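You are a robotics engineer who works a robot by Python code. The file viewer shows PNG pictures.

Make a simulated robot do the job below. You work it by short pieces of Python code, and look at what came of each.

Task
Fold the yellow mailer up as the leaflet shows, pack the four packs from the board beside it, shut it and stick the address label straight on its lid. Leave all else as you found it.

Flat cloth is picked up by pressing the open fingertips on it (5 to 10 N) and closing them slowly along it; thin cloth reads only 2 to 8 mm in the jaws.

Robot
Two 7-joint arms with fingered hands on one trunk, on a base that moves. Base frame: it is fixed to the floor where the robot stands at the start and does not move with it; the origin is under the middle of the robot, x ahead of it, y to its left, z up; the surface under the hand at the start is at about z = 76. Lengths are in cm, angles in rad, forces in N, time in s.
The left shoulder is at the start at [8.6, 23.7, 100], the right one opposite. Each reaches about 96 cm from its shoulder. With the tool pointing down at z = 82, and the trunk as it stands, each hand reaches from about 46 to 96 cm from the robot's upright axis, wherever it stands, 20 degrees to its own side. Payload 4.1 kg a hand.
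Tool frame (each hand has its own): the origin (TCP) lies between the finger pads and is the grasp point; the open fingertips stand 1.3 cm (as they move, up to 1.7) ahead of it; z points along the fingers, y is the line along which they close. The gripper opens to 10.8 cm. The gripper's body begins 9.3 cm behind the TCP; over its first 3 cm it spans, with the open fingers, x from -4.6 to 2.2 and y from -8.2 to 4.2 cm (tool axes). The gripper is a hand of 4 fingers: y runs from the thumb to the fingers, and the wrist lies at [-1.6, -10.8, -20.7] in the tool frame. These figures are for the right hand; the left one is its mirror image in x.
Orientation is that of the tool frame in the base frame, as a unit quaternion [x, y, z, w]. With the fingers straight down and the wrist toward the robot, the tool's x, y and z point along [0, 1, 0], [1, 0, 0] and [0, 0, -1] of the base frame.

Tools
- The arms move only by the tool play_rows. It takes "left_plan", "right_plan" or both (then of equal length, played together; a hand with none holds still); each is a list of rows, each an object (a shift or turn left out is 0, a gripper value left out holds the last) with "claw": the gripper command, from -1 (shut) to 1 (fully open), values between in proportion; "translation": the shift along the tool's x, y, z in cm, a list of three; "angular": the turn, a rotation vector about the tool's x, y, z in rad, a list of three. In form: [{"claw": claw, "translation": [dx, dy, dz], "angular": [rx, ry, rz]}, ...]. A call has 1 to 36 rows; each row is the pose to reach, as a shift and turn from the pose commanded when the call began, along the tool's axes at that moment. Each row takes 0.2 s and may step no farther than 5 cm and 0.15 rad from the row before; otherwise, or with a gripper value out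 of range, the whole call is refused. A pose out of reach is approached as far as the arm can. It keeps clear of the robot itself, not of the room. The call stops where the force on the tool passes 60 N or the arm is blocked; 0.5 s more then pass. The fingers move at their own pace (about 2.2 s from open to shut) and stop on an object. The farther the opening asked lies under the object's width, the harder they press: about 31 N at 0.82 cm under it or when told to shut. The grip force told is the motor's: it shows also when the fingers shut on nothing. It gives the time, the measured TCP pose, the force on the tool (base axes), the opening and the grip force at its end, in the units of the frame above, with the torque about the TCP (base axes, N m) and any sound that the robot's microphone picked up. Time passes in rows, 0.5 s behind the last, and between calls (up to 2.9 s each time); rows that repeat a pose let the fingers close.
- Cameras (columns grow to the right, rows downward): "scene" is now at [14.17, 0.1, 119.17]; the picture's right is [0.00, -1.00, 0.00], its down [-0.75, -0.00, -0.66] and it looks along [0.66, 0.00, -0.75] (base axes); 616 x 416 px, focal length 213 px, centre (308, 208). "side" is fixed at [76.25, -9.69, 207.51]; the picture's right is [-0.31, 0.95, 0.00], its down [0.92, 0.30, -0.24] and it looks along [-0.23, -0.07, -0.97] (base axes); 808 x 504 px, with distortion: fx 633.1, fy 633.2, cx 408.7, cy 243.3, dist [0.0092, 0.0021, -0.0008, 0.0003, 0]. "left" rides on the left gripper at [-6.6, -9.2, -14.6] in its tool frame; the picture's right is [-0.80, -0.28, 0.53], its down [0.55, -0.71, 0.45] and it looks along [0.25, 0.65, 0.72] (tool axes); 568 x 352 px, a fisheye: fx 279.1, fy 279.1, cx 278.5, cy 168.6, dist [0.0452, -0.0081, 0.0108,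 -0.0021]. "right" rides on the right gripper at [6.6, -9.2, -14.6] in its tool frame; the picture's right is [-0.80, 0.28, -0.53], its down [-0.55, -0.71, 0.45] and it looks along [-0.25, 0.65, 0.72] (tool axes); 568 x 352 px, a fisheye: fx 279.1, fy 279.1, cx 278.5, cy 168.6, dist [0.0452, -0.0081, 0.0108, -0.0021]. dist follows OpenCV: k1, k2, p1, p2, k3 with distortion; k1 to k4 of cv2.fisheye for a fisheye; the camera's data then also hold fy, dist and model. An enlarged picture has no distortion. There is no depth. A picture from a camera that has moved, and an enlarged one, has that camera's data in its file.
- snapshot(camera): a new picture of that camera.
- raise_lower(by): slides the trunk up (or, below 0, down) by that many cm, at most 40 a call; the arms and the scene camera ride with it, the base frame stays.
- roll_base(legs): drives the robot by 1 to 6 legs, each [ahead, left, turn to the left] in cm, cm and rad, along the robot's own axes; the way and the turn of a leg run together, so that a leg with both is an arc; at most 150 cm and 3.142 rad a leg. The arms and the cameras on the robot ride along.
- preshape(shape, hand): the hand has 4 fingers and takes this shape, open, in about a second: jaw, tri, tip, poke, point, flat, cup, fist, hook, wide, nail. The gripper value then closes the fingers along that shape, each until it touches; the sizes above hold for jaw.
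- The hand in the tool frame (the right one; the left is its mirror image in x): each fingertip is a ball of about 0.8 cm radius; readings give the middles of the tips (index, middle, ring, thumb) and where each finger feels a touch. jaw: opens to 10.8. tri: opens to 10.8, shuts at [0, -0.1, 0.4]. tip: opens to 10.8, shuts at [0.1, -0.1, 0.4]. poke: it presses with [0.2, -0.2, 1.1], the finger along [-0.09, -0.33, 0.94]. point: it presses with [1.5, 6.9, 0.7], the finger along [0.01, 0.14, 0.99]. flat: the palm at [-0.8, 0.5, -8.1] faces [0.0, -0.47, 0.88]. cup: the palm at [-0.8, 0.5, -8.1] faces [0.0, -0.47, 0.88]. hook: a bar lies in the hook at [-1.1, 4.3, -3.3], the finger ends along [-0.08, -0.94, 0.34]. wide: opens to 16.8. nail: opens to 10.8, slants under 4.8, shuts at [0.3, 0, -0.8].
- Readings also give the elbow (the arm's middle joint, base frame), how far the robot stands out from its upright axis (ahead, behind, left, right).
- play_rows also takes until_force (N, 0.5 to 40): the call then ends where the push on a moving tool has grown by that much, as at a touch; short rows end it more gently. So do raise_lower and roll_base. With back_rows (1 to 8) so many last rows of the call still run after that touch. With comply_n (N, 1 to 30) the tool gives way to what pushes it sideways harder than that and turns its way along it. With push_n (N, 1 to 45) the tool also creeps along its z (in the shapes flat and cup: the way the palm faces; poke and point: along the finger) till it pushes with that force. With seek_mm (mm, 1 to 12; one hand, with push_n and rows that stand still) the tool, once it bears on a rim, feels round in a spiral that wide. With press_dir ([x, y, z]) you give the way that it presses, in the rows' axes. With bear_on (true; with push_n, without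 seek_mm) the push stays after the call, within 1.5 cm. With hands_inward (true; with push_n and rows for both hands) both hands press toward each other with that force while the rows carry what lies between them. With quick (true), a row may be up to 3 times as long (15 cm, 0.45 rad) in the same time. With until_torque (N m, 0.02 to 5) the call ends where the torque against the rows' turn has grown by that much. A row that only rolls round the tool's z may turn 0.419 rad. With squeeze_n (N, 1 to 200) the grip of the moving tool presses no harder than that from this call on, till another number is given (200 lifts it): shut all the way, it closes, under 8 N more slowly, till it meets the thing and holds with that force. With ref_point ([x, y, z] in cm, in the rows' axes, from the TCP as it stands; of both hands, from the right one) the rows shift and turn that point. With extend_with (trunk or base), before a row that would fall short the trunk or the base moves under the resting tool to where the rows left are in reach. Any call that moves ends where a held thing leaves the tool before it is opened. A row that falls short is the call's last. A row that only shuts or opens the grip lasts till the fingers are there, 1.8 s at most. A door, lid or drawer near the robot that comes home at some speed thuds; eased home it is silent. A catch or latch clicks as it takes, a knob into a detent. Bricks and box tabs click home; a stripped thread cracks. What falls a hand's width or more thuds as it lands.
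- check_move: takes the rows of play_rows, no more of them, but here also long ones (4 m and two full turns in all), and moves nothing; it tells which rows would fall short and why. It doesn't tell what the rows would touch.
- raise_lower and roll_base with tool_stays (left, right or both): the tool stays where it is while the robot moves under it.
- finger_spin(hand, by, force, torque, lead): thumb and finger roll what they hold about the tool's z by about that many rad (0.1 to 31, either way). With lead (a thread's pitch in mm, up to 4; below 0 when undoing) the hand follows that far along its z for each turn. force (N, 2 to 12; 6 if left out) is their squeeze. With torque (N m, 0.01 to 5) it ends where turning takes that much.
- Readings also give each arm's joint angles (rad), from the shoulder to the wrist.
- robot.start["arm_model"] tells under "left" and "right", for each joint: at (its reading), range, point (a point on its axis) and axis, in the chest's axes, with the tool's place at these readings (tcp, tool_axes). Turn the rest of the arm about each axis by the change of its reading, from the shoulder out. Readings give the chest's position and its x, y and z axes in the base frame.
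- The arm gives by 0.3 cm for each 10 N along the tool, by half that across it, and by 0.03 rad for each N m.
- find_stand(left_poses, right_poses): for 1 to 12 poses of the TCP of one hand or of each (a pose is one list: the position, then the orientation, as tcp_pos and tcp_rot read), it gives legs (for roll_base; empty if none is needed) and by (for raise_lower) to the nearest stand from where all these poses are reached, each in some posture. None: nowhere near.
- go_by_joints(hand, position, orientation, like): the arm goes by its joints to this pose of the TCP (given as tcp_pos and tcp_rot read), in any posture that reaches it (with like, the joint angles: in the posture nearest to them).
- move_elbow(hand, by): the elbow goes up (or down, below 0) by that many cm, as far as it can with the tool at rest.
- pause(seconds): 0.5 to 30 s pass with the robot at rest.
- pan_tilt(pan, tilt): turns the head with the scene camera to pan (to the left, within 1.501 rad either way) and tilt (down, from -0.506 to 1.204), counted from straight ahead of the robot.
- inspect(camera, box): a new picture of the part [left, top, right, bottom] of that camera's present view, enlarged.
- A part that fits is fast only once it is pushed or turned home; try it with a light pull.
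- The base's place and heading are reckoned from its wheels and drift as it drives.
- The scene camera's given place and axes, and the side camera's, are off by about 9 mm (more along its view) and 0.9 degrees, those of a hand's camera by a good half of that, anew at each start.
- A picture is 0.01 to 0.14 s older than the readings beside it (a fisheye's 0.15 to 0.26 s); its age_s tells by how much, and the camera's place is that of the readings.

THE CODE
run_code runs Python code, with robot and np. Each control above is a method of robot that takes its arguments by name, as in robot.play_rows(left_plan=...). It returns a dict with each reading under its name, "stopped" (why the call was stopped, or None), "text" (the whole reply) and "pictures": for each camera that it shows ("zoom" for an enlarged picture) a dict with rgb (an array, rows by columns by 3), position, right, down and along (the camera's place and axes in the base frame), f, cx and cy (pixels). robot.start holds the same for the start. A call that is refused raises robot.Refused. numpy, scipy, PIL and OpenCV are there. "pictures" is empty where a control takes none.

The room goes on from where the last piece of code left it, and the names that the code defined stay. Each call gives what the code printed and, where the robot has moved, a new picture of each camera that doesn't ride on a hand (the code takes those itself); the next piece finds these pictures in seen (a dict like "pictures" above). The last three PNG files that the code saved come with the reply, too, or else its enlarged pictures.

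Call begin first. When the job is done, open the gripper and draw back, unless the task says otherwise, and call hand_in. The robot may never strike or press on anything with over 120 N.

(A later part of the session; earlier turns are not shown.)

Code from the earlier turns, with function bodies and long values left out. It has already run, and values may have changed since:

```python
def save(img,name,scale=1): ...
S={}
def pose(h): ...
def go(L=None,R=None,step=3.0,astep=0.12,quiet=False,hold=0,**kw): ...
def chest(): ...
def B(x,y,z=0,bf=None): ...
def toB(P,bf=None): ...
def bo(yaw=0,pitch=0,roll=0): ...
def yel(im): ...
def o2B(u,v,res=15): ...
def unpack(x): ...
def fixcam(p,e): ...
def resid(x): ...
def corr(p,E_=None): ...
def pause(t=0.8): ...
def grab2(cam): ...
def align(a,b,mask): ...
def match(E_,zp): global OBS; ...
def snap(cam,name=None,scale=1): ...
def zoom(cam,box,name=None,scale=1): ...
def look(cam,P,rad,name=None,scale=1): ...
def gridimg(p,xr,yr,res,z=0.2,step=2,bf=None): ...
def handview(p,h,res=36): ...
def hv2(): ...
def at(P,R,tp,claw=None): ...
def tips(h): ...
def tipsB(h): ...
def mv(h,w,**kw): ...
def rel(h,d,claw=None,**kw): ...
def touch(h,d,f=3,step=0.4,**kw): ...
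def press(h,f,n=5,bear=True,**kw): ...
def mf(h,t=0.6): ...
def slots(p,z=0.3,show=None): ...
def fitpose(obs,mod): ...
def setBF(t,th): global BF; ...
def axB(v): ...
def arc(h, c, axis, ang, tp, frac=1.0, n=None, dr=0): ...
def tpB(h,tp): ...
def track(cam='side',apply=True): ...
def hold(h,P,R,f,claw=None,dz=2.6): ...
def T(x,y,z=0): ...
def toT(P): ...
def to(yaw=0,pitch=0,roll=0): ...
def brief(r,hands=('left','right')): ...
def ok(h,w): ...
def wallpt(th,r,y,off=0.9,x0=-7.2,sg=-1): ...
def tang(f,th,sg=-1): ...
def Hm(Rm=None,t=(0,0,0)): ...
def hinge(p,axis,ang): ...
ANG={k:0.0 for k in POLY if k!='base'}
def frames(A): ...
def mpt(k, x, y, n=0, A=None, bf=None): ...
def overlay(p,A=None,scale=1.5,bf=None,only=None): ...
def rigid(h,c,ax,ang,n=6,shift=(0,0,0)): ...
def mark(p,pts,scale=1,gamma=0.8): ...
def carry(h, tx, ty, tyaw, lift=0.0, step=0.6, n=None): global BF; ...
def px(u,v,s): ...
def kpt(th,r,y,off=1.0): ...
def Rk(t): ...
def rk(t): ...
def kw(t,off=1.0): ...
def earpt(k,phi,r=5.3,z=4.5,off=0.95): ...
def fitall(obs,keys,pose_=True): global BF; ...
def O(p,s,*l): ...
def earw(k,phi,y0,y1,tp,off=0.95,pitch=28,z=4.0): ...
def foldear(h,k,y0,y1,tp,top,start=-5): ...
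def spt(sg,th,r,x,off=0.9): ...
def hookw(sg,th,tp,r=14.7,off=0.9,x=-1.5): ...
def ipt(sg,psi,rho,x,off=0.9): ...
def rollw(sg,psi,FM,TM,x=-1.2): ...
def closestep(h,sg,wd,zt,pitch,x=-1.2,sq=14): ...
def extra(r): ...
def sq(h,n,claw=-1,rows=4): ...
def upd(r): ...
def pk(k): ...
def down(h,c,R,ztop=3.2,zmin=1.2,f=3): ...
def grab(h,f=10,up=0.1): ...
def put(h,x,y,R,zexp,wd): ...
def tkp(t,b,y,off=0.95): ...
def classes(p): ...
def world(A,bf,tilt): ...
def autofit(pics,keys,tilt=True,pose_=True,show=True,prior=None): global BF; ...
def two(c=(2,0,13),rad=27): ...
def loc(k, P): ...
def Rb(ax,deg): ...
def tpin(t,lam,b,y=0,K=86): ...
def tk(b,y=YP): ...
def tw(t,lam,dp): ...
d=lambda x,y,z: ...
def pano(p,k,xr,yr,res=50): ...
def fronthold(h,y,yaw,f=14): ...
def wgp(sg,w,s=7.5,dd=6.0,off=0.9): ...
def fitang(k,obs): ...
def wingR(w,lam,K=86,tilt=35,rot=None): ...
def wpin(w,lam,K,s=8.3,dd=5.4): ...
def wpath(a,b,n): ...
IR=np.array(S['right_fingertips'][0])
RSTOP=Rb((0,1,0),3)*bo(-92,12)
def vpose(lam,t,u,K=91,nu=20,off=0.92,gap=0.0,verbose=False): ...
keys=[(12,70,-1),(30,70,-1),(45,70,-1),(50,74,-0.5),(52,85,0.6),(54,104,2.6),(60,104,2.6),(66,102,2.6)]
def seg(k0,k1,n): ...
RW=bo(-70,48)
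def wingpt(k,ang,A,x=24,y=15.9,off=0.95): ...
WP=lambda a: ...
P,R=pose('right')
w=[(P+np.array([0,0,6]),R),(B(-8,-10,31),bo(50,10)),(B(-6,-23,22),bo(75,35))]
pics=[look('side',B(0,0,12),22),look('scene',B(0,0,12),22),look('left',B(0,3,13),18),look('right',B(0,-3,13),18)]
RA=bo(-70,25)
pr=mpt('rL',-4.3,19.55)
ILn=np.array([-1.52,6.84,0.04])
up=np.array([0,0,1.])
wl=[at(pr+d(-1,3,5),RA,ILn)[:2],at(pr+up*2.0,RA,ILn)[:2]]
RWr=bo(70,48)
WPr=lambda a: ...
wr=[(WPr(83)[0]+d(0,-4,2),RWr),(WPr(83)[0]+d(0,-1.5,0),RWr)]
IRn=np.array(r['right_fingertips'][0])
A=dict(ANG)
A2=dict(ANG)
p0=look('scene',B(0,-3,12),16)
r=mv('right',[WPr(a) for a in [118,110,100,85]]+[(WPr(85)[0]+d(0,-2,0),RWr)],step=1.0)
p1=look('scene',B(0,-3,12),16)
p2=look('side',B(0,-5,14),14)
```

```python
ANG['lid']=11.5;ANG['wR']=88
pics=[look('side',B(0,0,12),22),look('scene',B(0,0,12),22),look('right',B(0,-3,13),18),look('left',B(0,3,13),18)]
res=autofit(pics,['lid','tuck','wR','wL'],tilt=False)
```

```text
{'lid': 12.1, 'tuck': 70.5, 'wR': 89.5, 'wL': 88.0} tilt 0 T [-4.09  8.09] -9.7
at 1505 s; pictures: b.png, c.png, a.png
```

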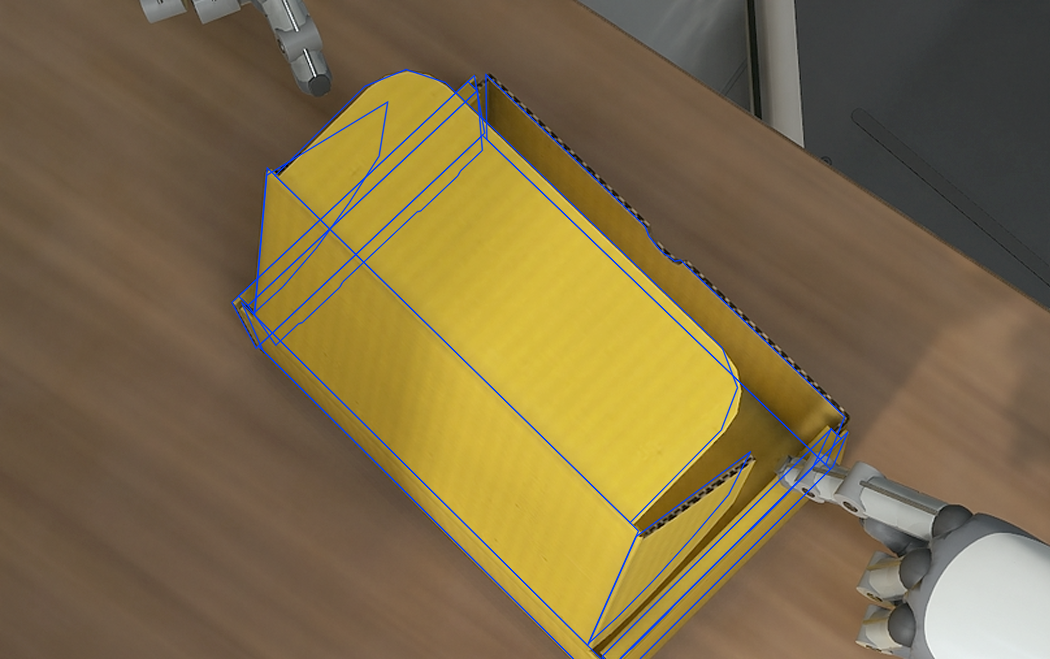

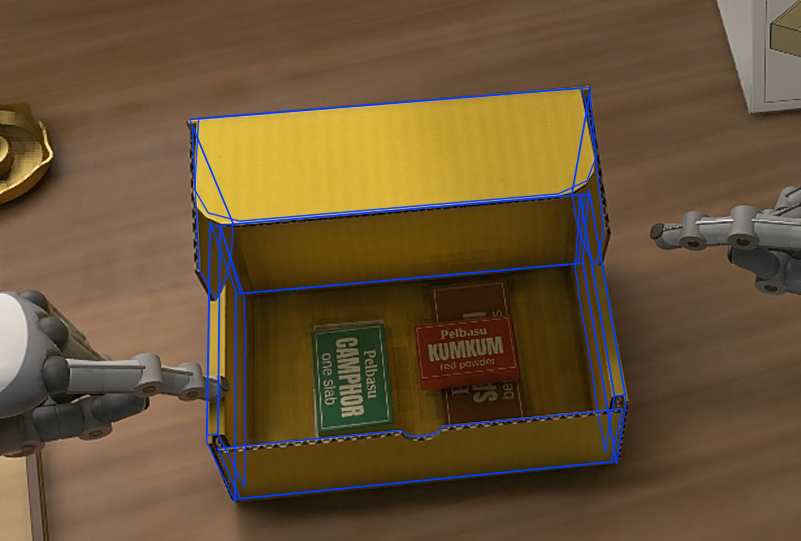

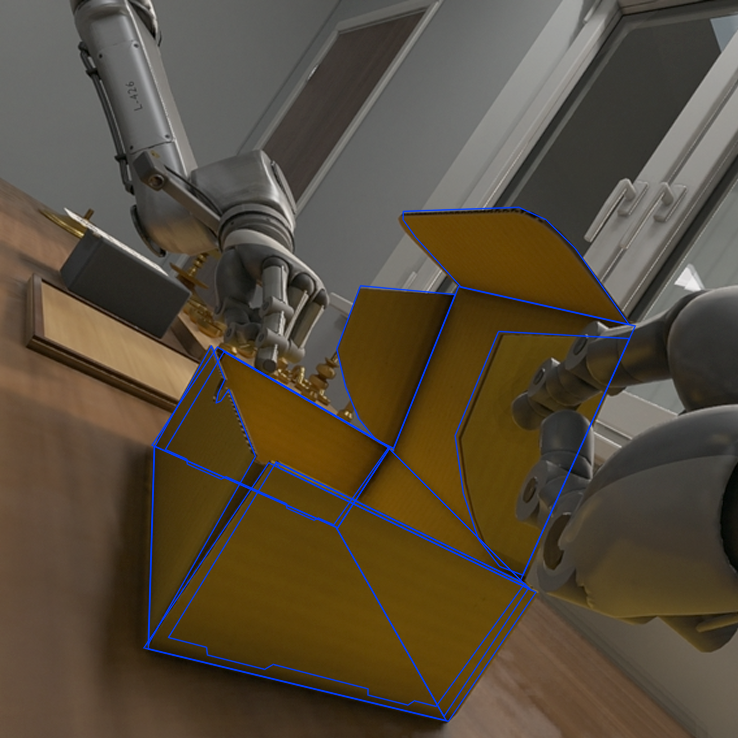

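```python
A=dict(ANG);A['lid']=11.0
r=mv('right',[WPr(a) for a in [88,100,110,118,122,126]],step=0.6,until_force=4,hold=2)
r=robot.pause(seconds=0.8); upd(r); print(r['left_mean force'],r['right_mean force'],r['right_fingertips'][0])
r=mv('right',[WPr(a) for a in [118,110,100,88]]+[(WPr(85)[0]+d(0,-2,0),RWr)],step=1.0)
pause(0.8)
ANG['lid']=11.5;ANG['wR']=92
pics=[look('side',B(0,0,12),22),look('scene',B(0,0,12),22),look('right',B(0,-3,13),18),look('left',B(0,3,13),18)]
res=autofit(pics,['lid','tuck','wR','wL'],tilt=False)
```

```text
t=1508.8 stopped=None
 right B[  0.18 -12.67  10.17] F [-1.1 -0.7 -0.2] w 0.00 g 0.0 el [ -5. -48. 101.] touch [[1.21, 7.47, 0.47], None, None, None]
[0.7, -0.3, 4.53] [-0.76, -0.99, -0.3] [1.52, 6.9, 0.02]
t=1511.7 stopped=None
 right B[ -0.34 -18.49  10.2 ] F [0.5 0.9 0. ] w 10.40 g 0.2 el [ -7. -50. 102.]
{'lid': 10.8, 'tuck': 71.9, 'wR': 92.8, 'wL': 87.8} tilt 0 T [-3.85  8.19] -8.44
at 1512 s; pictures: scene, side, b.png, c.png, a.png
```

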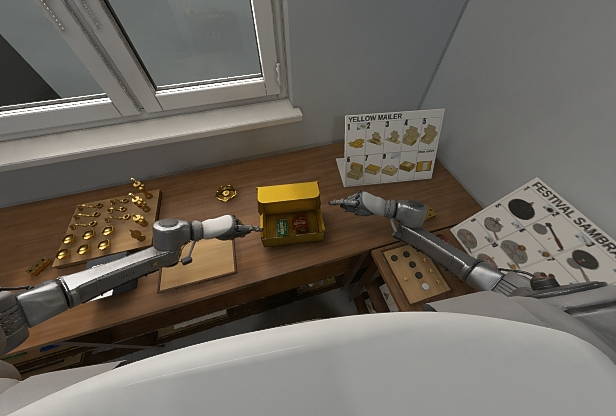

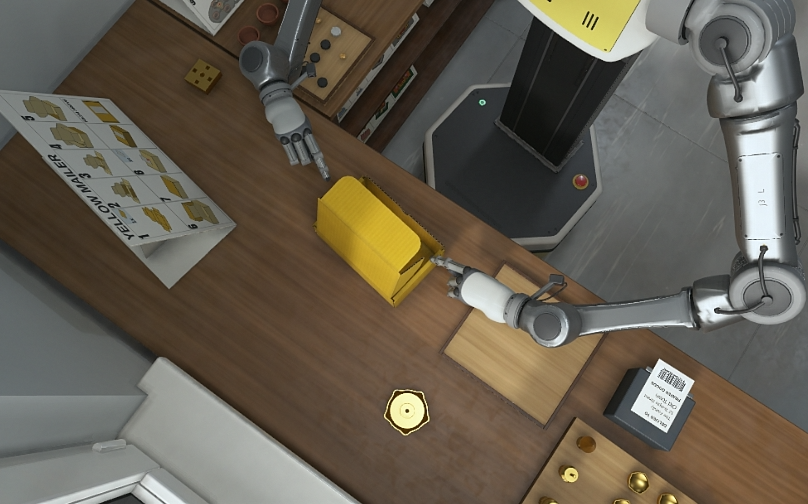

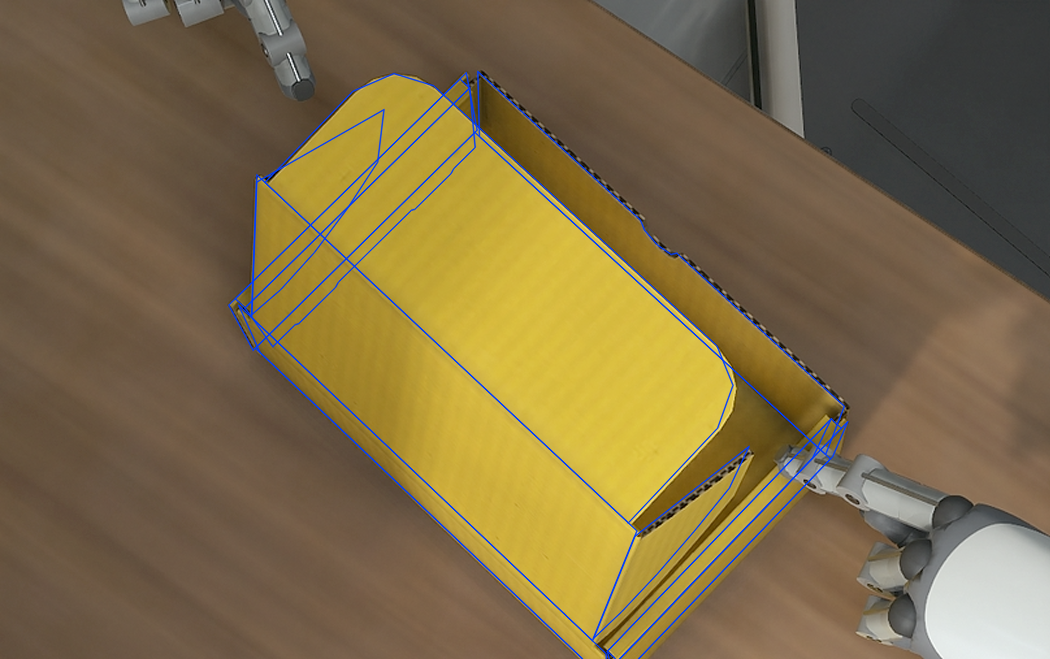

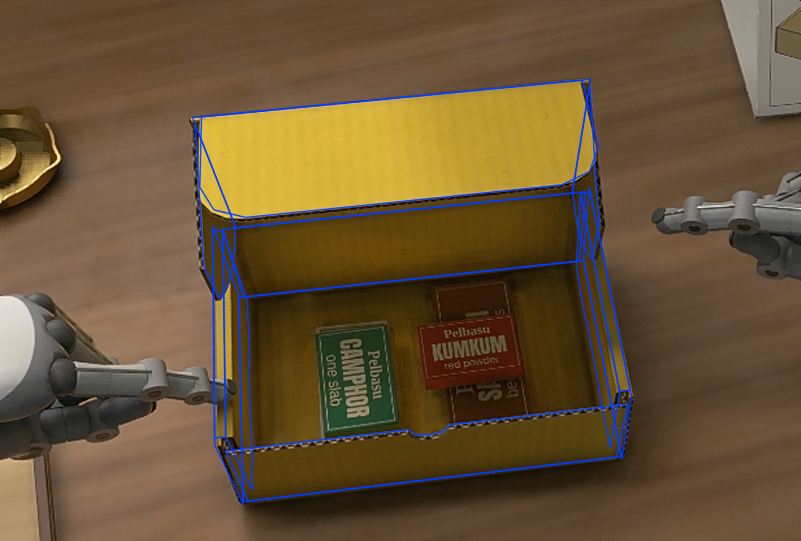

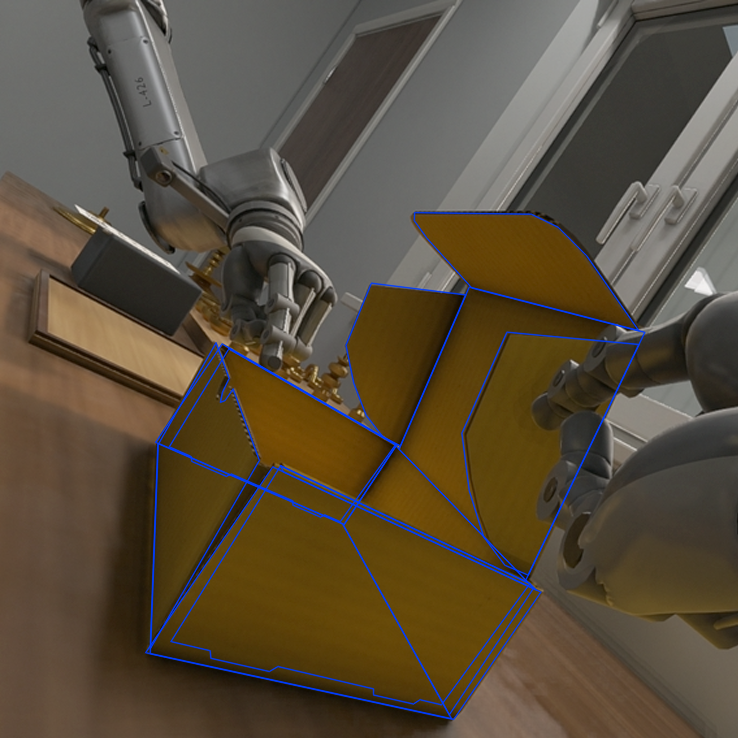

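```python
P,R=pose('left'); PR,RR=pose('right')
wl=[(P+d(0,1,2),R),at(B(-3,15.5,13),RW,ILn)[:2]]
wr=[(PR+d(-2,-4,8),RR),(B(-8,-22,27),bo(80,20))]
print(ok('left',wl),ok('right',wr))
r=go(L=wl,R=wr,step=2.5)
r=robot.preshape(shape='jaw',hand='right'); upd(r)
c44=4.4/5.4-1
r=mv('right',[(B(-10,-12,31),bo(85,10),c44)],hold=4)
print(r['right_joint angles'],r['right_elbow'])
p0=vpose(12,71,-0.85)
pre=[(B(-8,-10,31),bo(50,10)),(p0[0]+np.array([0,0,6]),p0[1])]
print(ok('right',pre), ok('right',pre+[vpose(*k)[:2] for k in keys]))
```

```text
True True
t=1514.7 stopped=None
 left B[-2.91 20.37  7.74] F [-0.2  0.6  0.8] w 10.37 g 0.1 el [ 38.  38. 105.]
 right B[ -7.92 -22.17  27.1 ] F [0. 0. 0.] w 10.40 g 0.1 el [ -9. -63. 125.]
t=1517.4 stopped=None
 right B[ -9.98 -11.84  30.93] F [-0.6  1.1  0.3] w 4.34 g 0.1 el [  2. -63. 127.]
[0.826, 1.292, -1.002, 2.091, -1.244, 0.75, 2.384] [1.95, -63.0, 127.38]
True True
at 1517 s; pictures: scene, side
```

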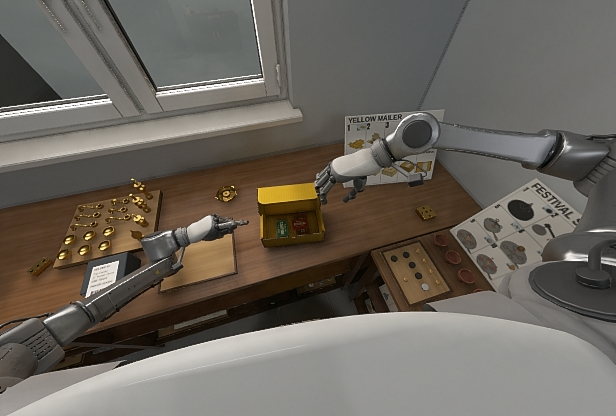

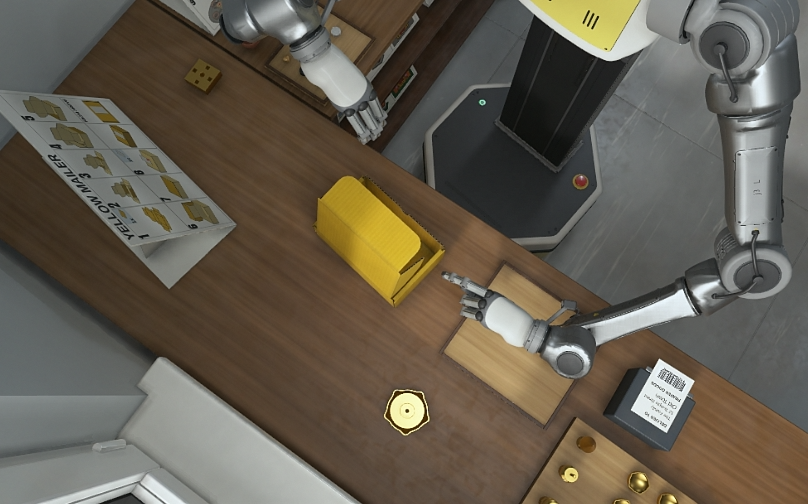

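```python
U0=-0.8
for k in [(11,71,U0),(30,71,U0)]: vpose(*k,verbose=True)
p0=vpose(11.5,71,U0)
r=mv('right',pre[:1]+[(p0[0]+np.array([0,0,6]),p0[1]),(p0[0]+d(0.3,0,1.0),p0[1])])
r=mv('right',[p0[:2]],step=0.4,until_force=4)
r=mv('right',seg((11.5,71,U0),(30,71,U0),12),step=0.6,until_force=8,hold=2)
r=robot.pause(seconds=0.8); upd(r); print(r['right_mean force'],r.get('right_touch'))
look('right',B(-1,-1,14),15,'a.png')
look('left',B(1,3,12),13,'b.png')
look('side',B(0,0,12),18,'c.png')
```

```text
11 71 -0.8 pitch -7.1 b 5.65 Cf [ 4.88 22.57] Ct [-1.08 23.49] tip [-2.79 22.8 ]
30 71 -0.8 pitch 10.7 b 5.45 Cf [ 0.49 20.99] Ct [-5.46 20.04] tip [-7.05 18.79]
t=1523.4 stopped=None
 right B[ 1.95  1.09 24.28] F [ 0.6 -0.4 -0.1] w 4.48 g 0.2 el [ 30. -47. 142.]
t=1524.3 stopped=None
 right B[ 2.01  0.91 23.37] F [-0.3  0.4 -0.1] w 4.48 g 0.0 el [ 30. -47. 141.]
t=1527.6 stopped=None
 right B[-2.45  1.04 21.15] F [-1.1 -0.2  2.9] w 4.42 g 0.1 el [ 31. -46. 134.] touch [None, [-1.18, 2.76, 1.27], None, None]
[-0.59, 1.0, 3.69] [None, [-0.97, 2.77, 1.27], None, None]
at 1528 s; pictures: scene, side, a.png, b.png, c.png
```

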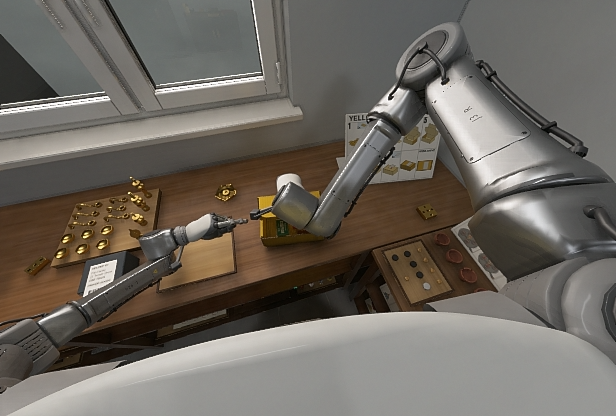

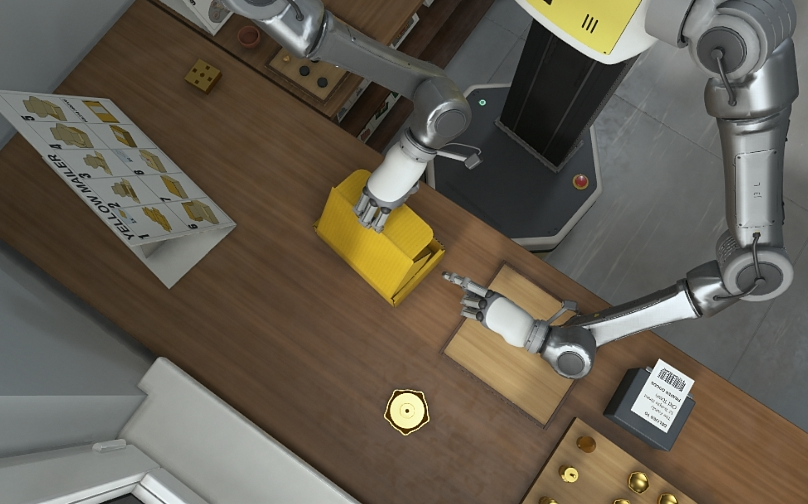

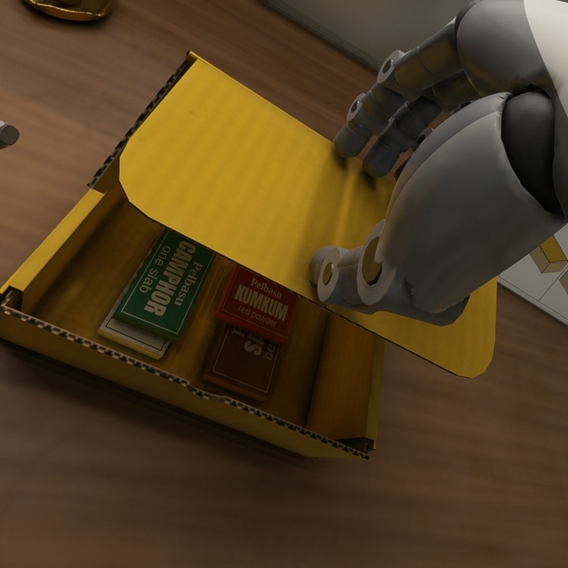

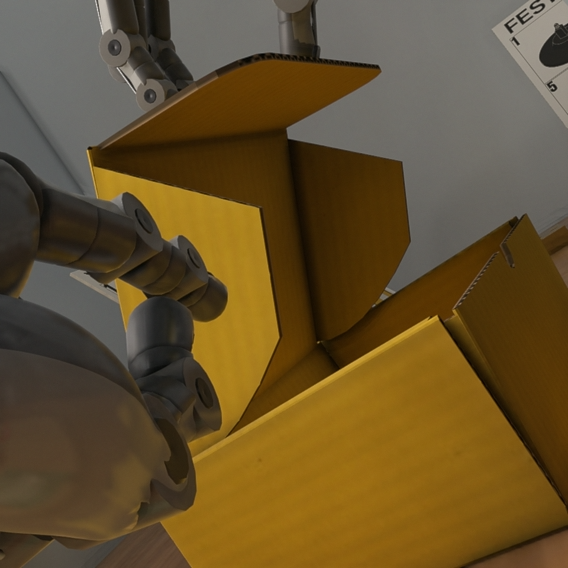

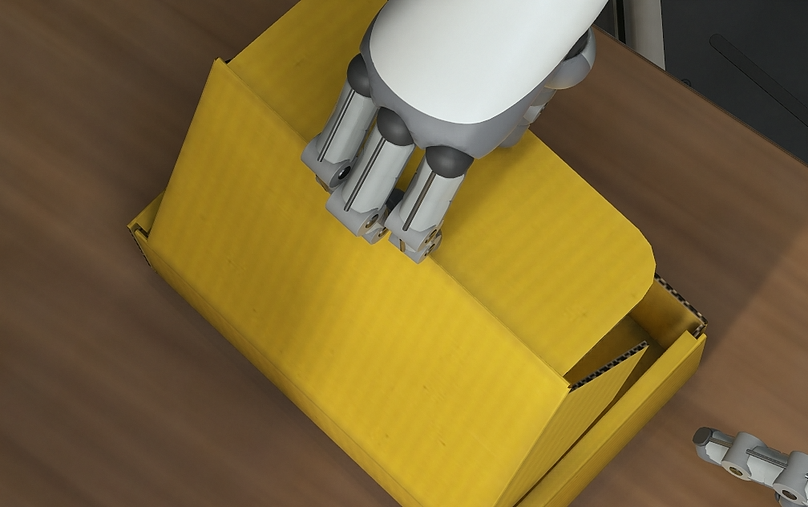

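```python
r=mv('right',seg((30,71,U0),(45,71,U0),10),step=0.6,until_force=5,hold=2)
r=robot.pause(seconds=0.8); upd(r); print(r['right_mean force'],r.get('right_touch'))
ANG['lid']=43
pics=[look('side',B(0,0,12),22),look('right',B(-2,-1,12),17),look('left',B(0,3,12),16)]
res=autofit(pics,['lid','tuck','F'],tilt=False)
```

```text
>> ["stopped in row 6 (right hand): the force on the tool changed by as much as was asked; the commanded pose now lies on the row's line, as far along as the tool got"]
t=1530.2 stopped=stopped in row 6 (right hand): the force on the tool changed by as much as was asked; the commanded pose now l
 right B[-3.8   0.97 19.86] F [-1.  -0.8  2.7] w 4.52 g 0.0 el [ 32. -44. 131.] touch [None, [-1.19, 3.12, 1.39], None, None]
[-0.26, -0.12, 2.91] [None, [-1.22, 2.86, 1.29], None, None]
{'lid': 34.0, 'tuck': 73.7, 'F': 85.0} tilt 0 T [-3.15  7.99] -9.97
at 1531 s; pictures: scene, side, b.png, c.png, a.png
```

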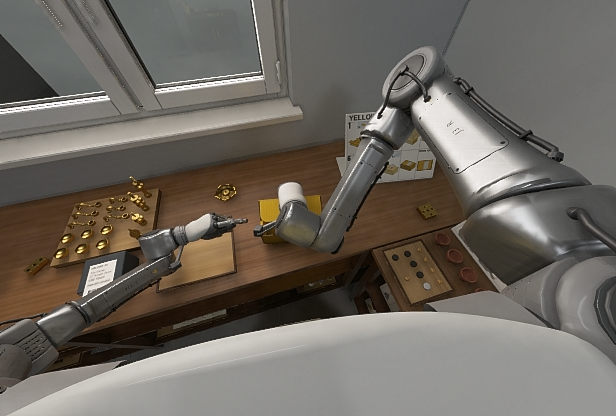

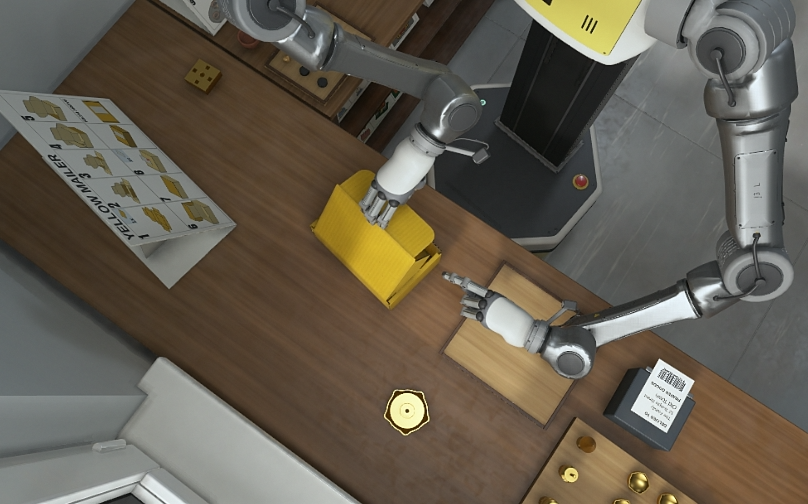

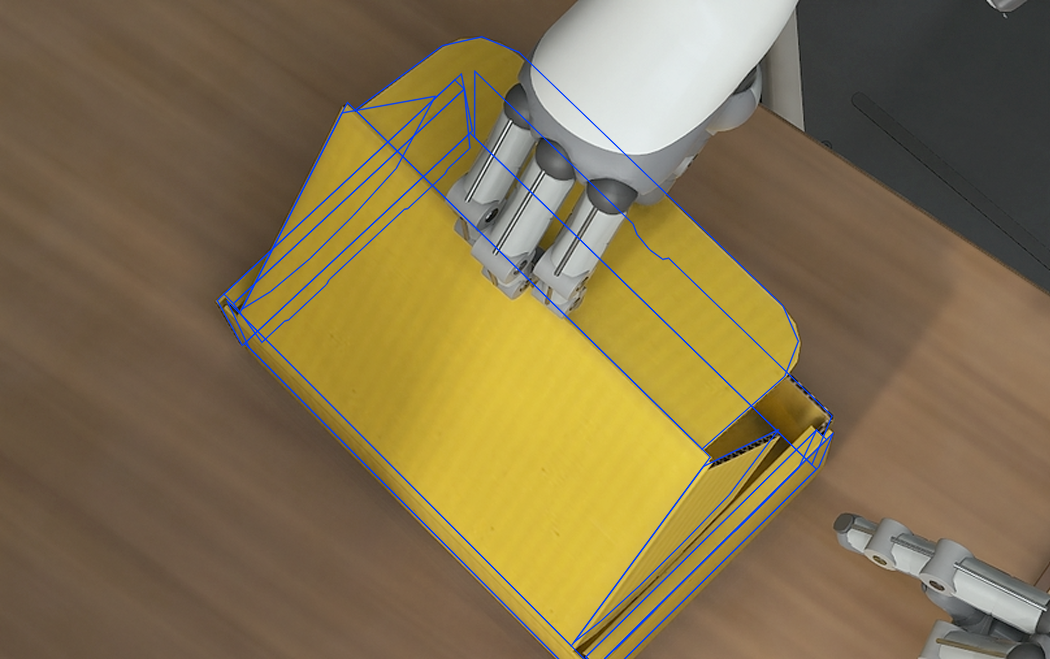

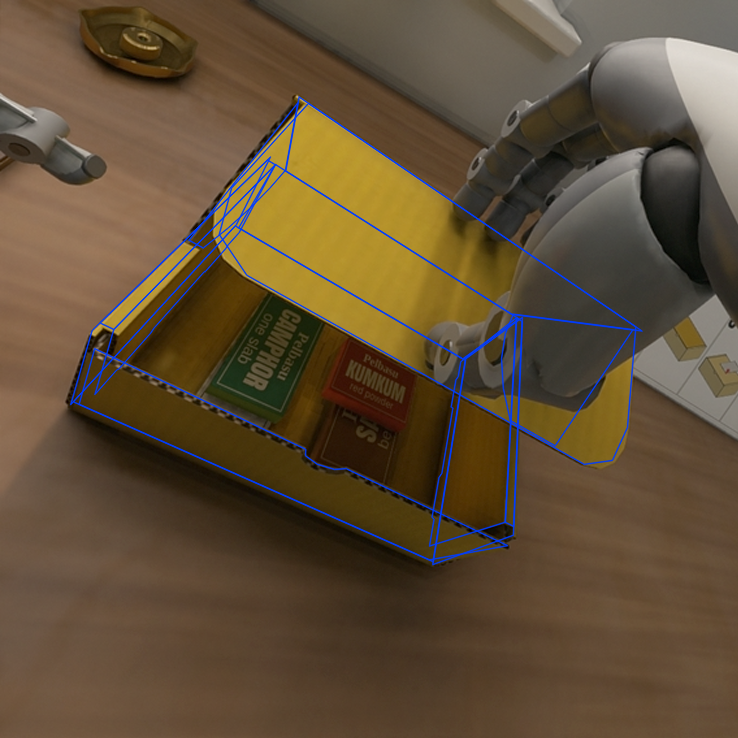

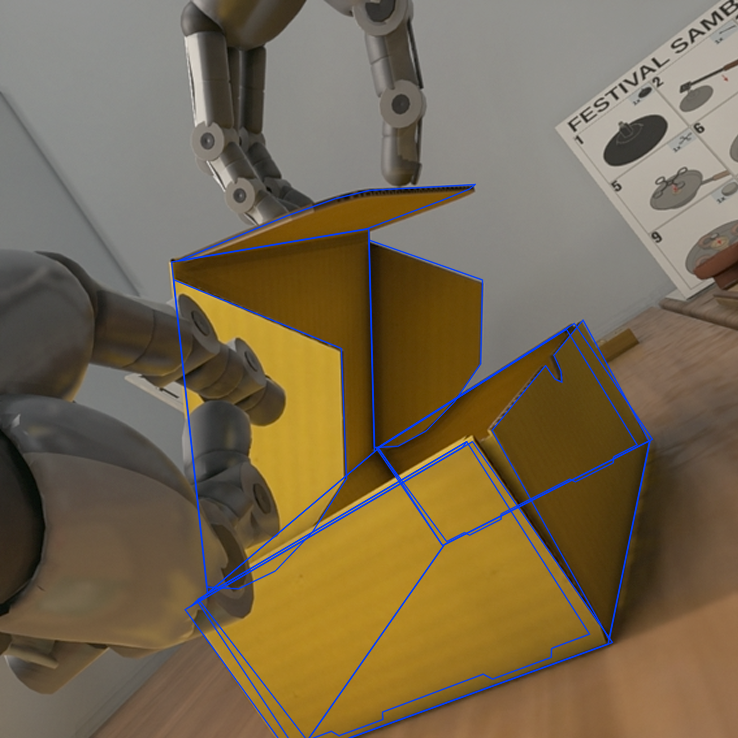

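```python
print(S['right_joint angles'], S['right_fingertips'], tipsB('right'))
print([toB(mpt('lid',29.05,0,n)).round(2) for n in (0,)])
look('left',B(1.5,-10.5,8.5),6,'a.png')
look('side',B(1,10.7,9),7,'b.png')
look('right',B(0,10.7,9),6,'c.png')
```

```text
[1.546, 0.476, -2.168, 2.29, 0.293, -1.681, 2.539] [[0.78, 3.01, 0.43], [-1.02, 2.98, 0.51], [-2.69, 3.01, 0.01], [-0.29, -3.09, 0.27]] [[-1.43  1.82 20.17]
 [-1.37  0.02 20.1 ]
 [-1.44 -1.65 20.6 ]
 [-7.27  0.55 18.53]]
[array([-0.99, -0.  , 19.51])]
at 1531 s; pictures: a.png, b.png, c.png
```

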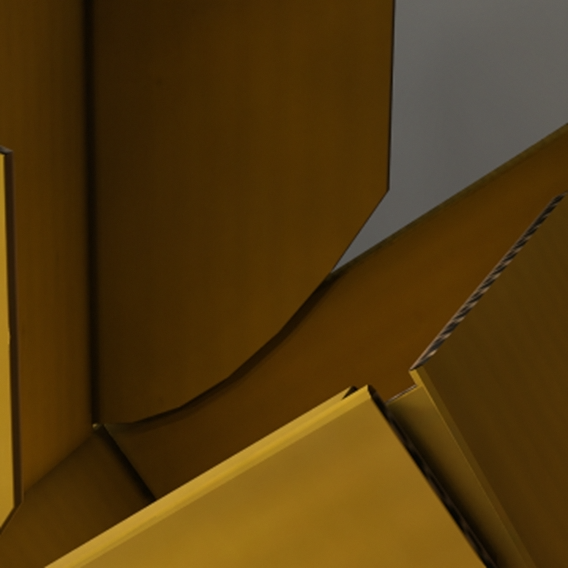

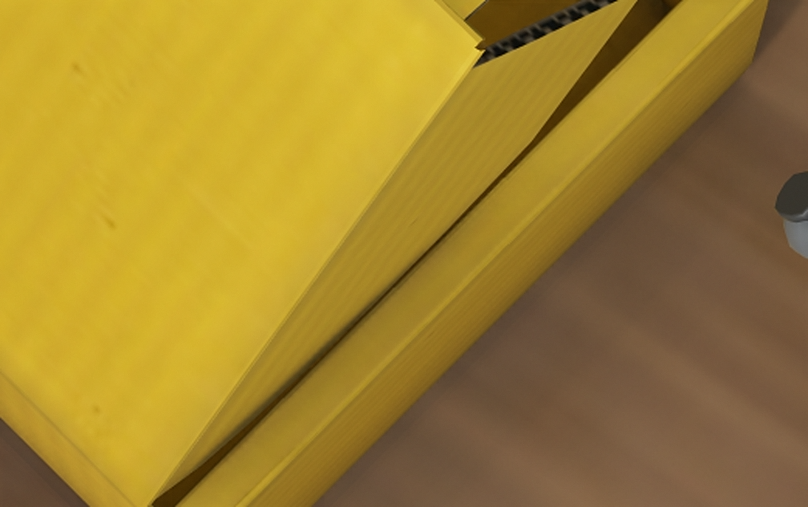

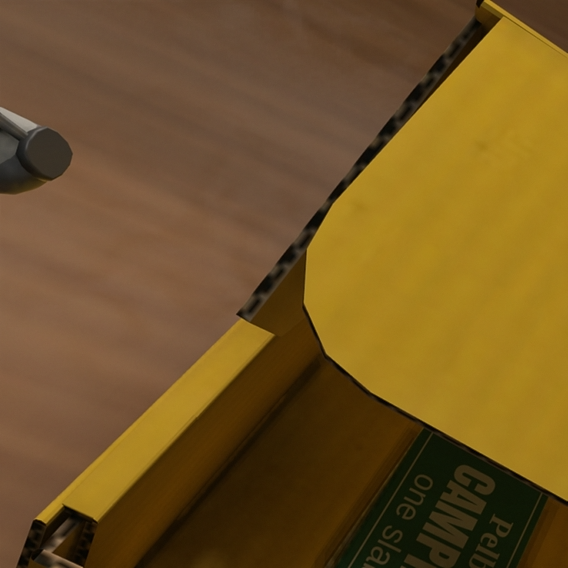

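```python
def WL(lam,a):
    A=dict(ANG);A['lid']=lam-1
    return at(wingpt('wL',a,A,x=26.0,y=14.4),RW,ILn)[:2]
print([toB(WL(l,97)[0]+RW.apply(ILn)).round(2) for l in (35,41,47)])
r=mv('left',[(WL(35,88)[0]+d(0,1.2,0),RW)],step=1.5)
r=mv('left',[WL(35,97)],step=0.4,until_force=3,hold=1)
P,R=pose('right')
v=vpose(35,73,-1,nu=5,off=0.75,verbose=True); print(toB(P),toB(v[0]),np.degrees((R.inv()*v[1]).magnitude()))
lams=np.linspace(35,47,9)[1:]
wr=[vpose(l,73,-1,nu=5+(l-35)*1.0,off=0.75)[:2] for l in lams]
wl=[WL(l,97) for l in lams]
r=go(L=wl,R=wr,step=0.6,until_force=6,hold=2)
r=robot.pause(seconds=0.8); upd(r); print(r['right_mean force'],r['left_mean force'],r.get('right_touch'),r['right_joint angles'])
ANG['lid']=45
pics=[look('side',B(0,0,12),22),look('right',B(-2,-1,12),17),look('left',B(0,3,12),16)]
res=autofit(pics,['lid','tuck','F'],tilt=False)
```

```text
[array([-2.7 , 10.69, 14.58]), array([-3.33, 10.69, 13.52]), array([-3.85, 10.69, 12.41])]
t=1532.8 stopped=None
 left B[-2.63 17.28  9.44] F [ 0.5  0.3 -0.8] w 10.37 g 0.1 el [ 38.  37. 105.]
t=1534.5 stopped=None
 left B[-2.74 15.58  9.45] F [0.5 0.5 0.8] w 10.37 g 0.0 el [ 39.  37. 105.] touch [[-1.99, 7.3, 0.62], None, None, None]
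35 73 -1 pitch 19.1 b 5.75 Cf [-0.9  20.26] Ct [-6.67 18.45] tip [-7.86 17.28]
[-4.42  0.96 19.73] [-3.87  1.   19.75] 1.8179687627571943
t=1537.0 stopped=None
 left B[-3.97 15.5   7.51] F [-1.1  0.8 -0.5] w 0.00 g 0.1 el [ 38.  37. 103.] touch [[-1.56, 7.45, 0.59], None, None, None]
 right B[-5.8   0.99 17.36] F [ 0.2 -0.4  1.1] w 4.41 g 0.1 el [ 32. -43. 122.] touch [[1.3, 3.22, 1.32], None, None, None]
[-0.31, 0.25, 1.97] [0.29, 0.77, 0.01] [[1.29, 3.04, 1.27], None, None, None] [1.358, 0.386, -2.196, 2.211, 0.079, -1.963, 2.531]
{'lid': 43.6, 'tuck': 73.7, 'F': 84.8} tilt 0 T [-2.4   7.83] -10.28
at 1538 s; pictures: scene, side, b.png, c.png, a.png
```

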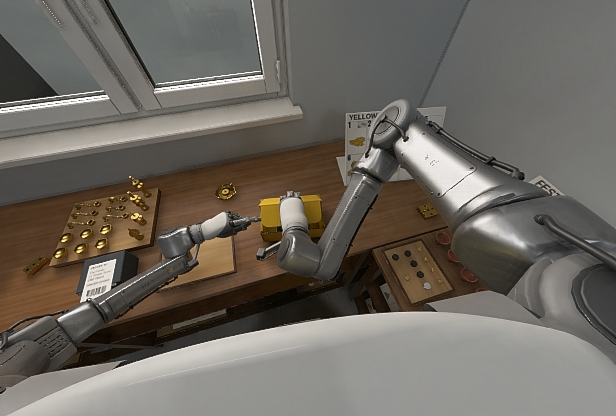

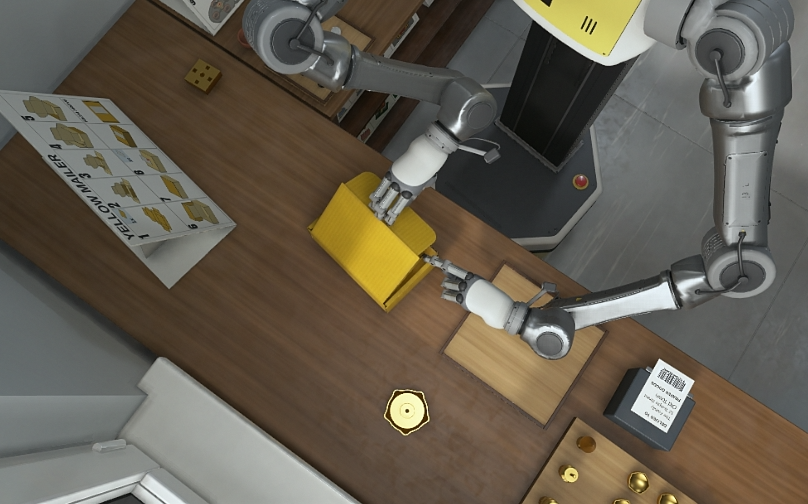

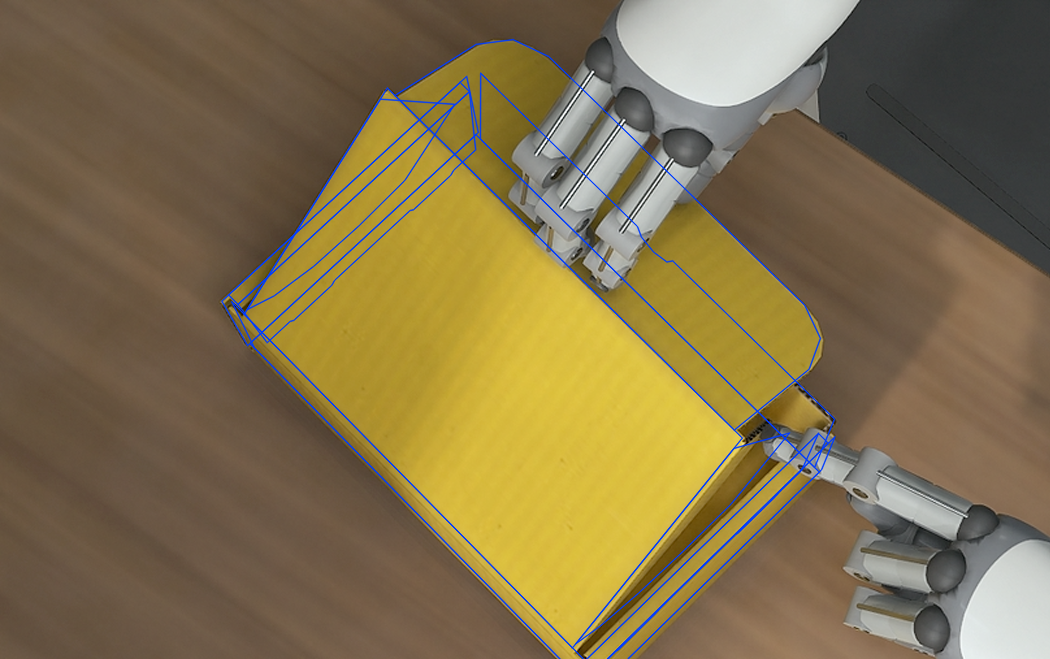

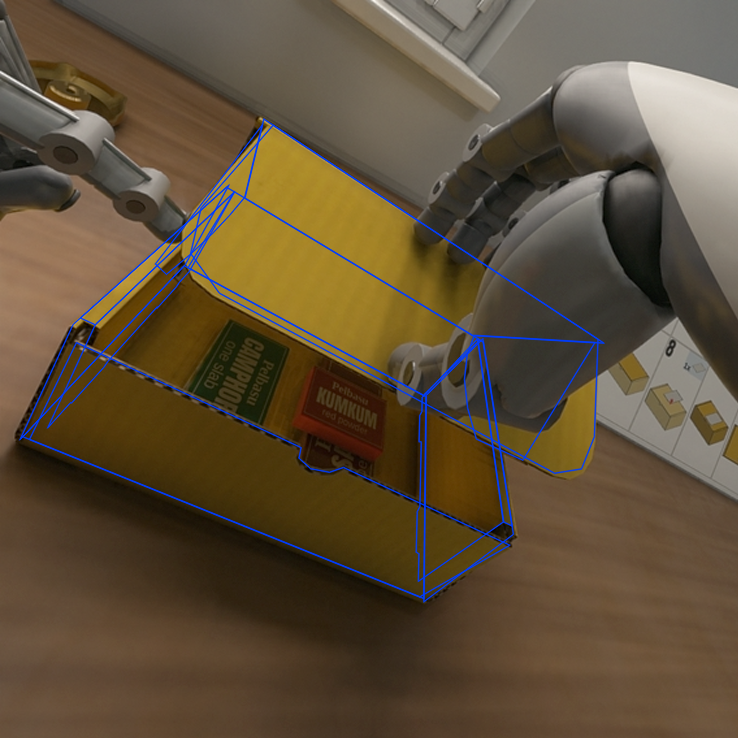

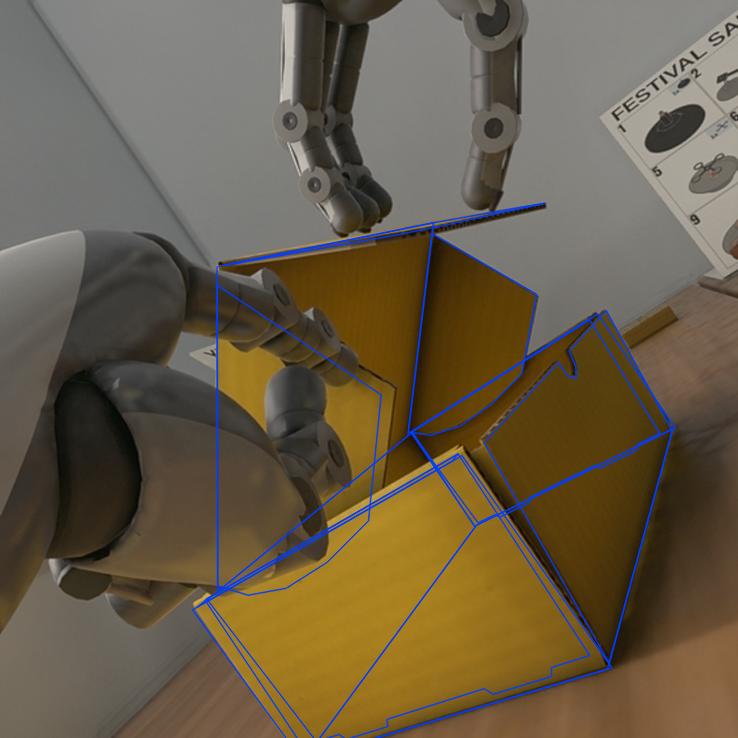

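```python
print(RSTOP.as_matrix().round(2))
P,R=pose('left')
wl=[(P+d(0,3,1),R),at(B(4,19,16),bo(-80,35),ILn)[:2],at(B(12.5,14,14),RSTOP,ILn)[:2],at(B(12,5,10),RSTOP,ILn)[:2],at(B(9.5,1,6.7),RSTOP,ILn)[:2]]
print(ok('left',wl))
r=mv('left',wl,step=2.5)
pause(0.6)
pics=[look('side',B(0,0,12),22),look('right',B(-2,-1,12),17),look('left',B(2,3,10),14)]
res=autofit(pics,['lid','tuck','F'],tilt=False)
print(tipsB('left')[0],tipsB('right'),mf('right'))
```

```text
[[ 0.87 -0.47 -0.15]
 [-0.49 -0.86 -0.16]
 [-0.05  0.21 -0.98]]
True
t=1542.9 stopped=None
 left B[11.13  7.48  5.16] F [ 0.2 -0.4 -0.2] w 10.36 g 0.0 el [ 50.   9. 113.]
{'lid': 41.5, 'tuck': 74.5, 'F': 85.4} tilt 0 T [-2.2   7.77] -10.13
[9.15 0.97 6.59] [[-3.83  1.79 18.39]
 [-3.87 -0.11 18.32]
 [-4.05 -1.82 18.72]
 [-9.22  0.48 15.56]] [-1.56 -0.22  2.6 ]
at 1544 s; pictures: scene, side, b.png, c.png, a.png
```

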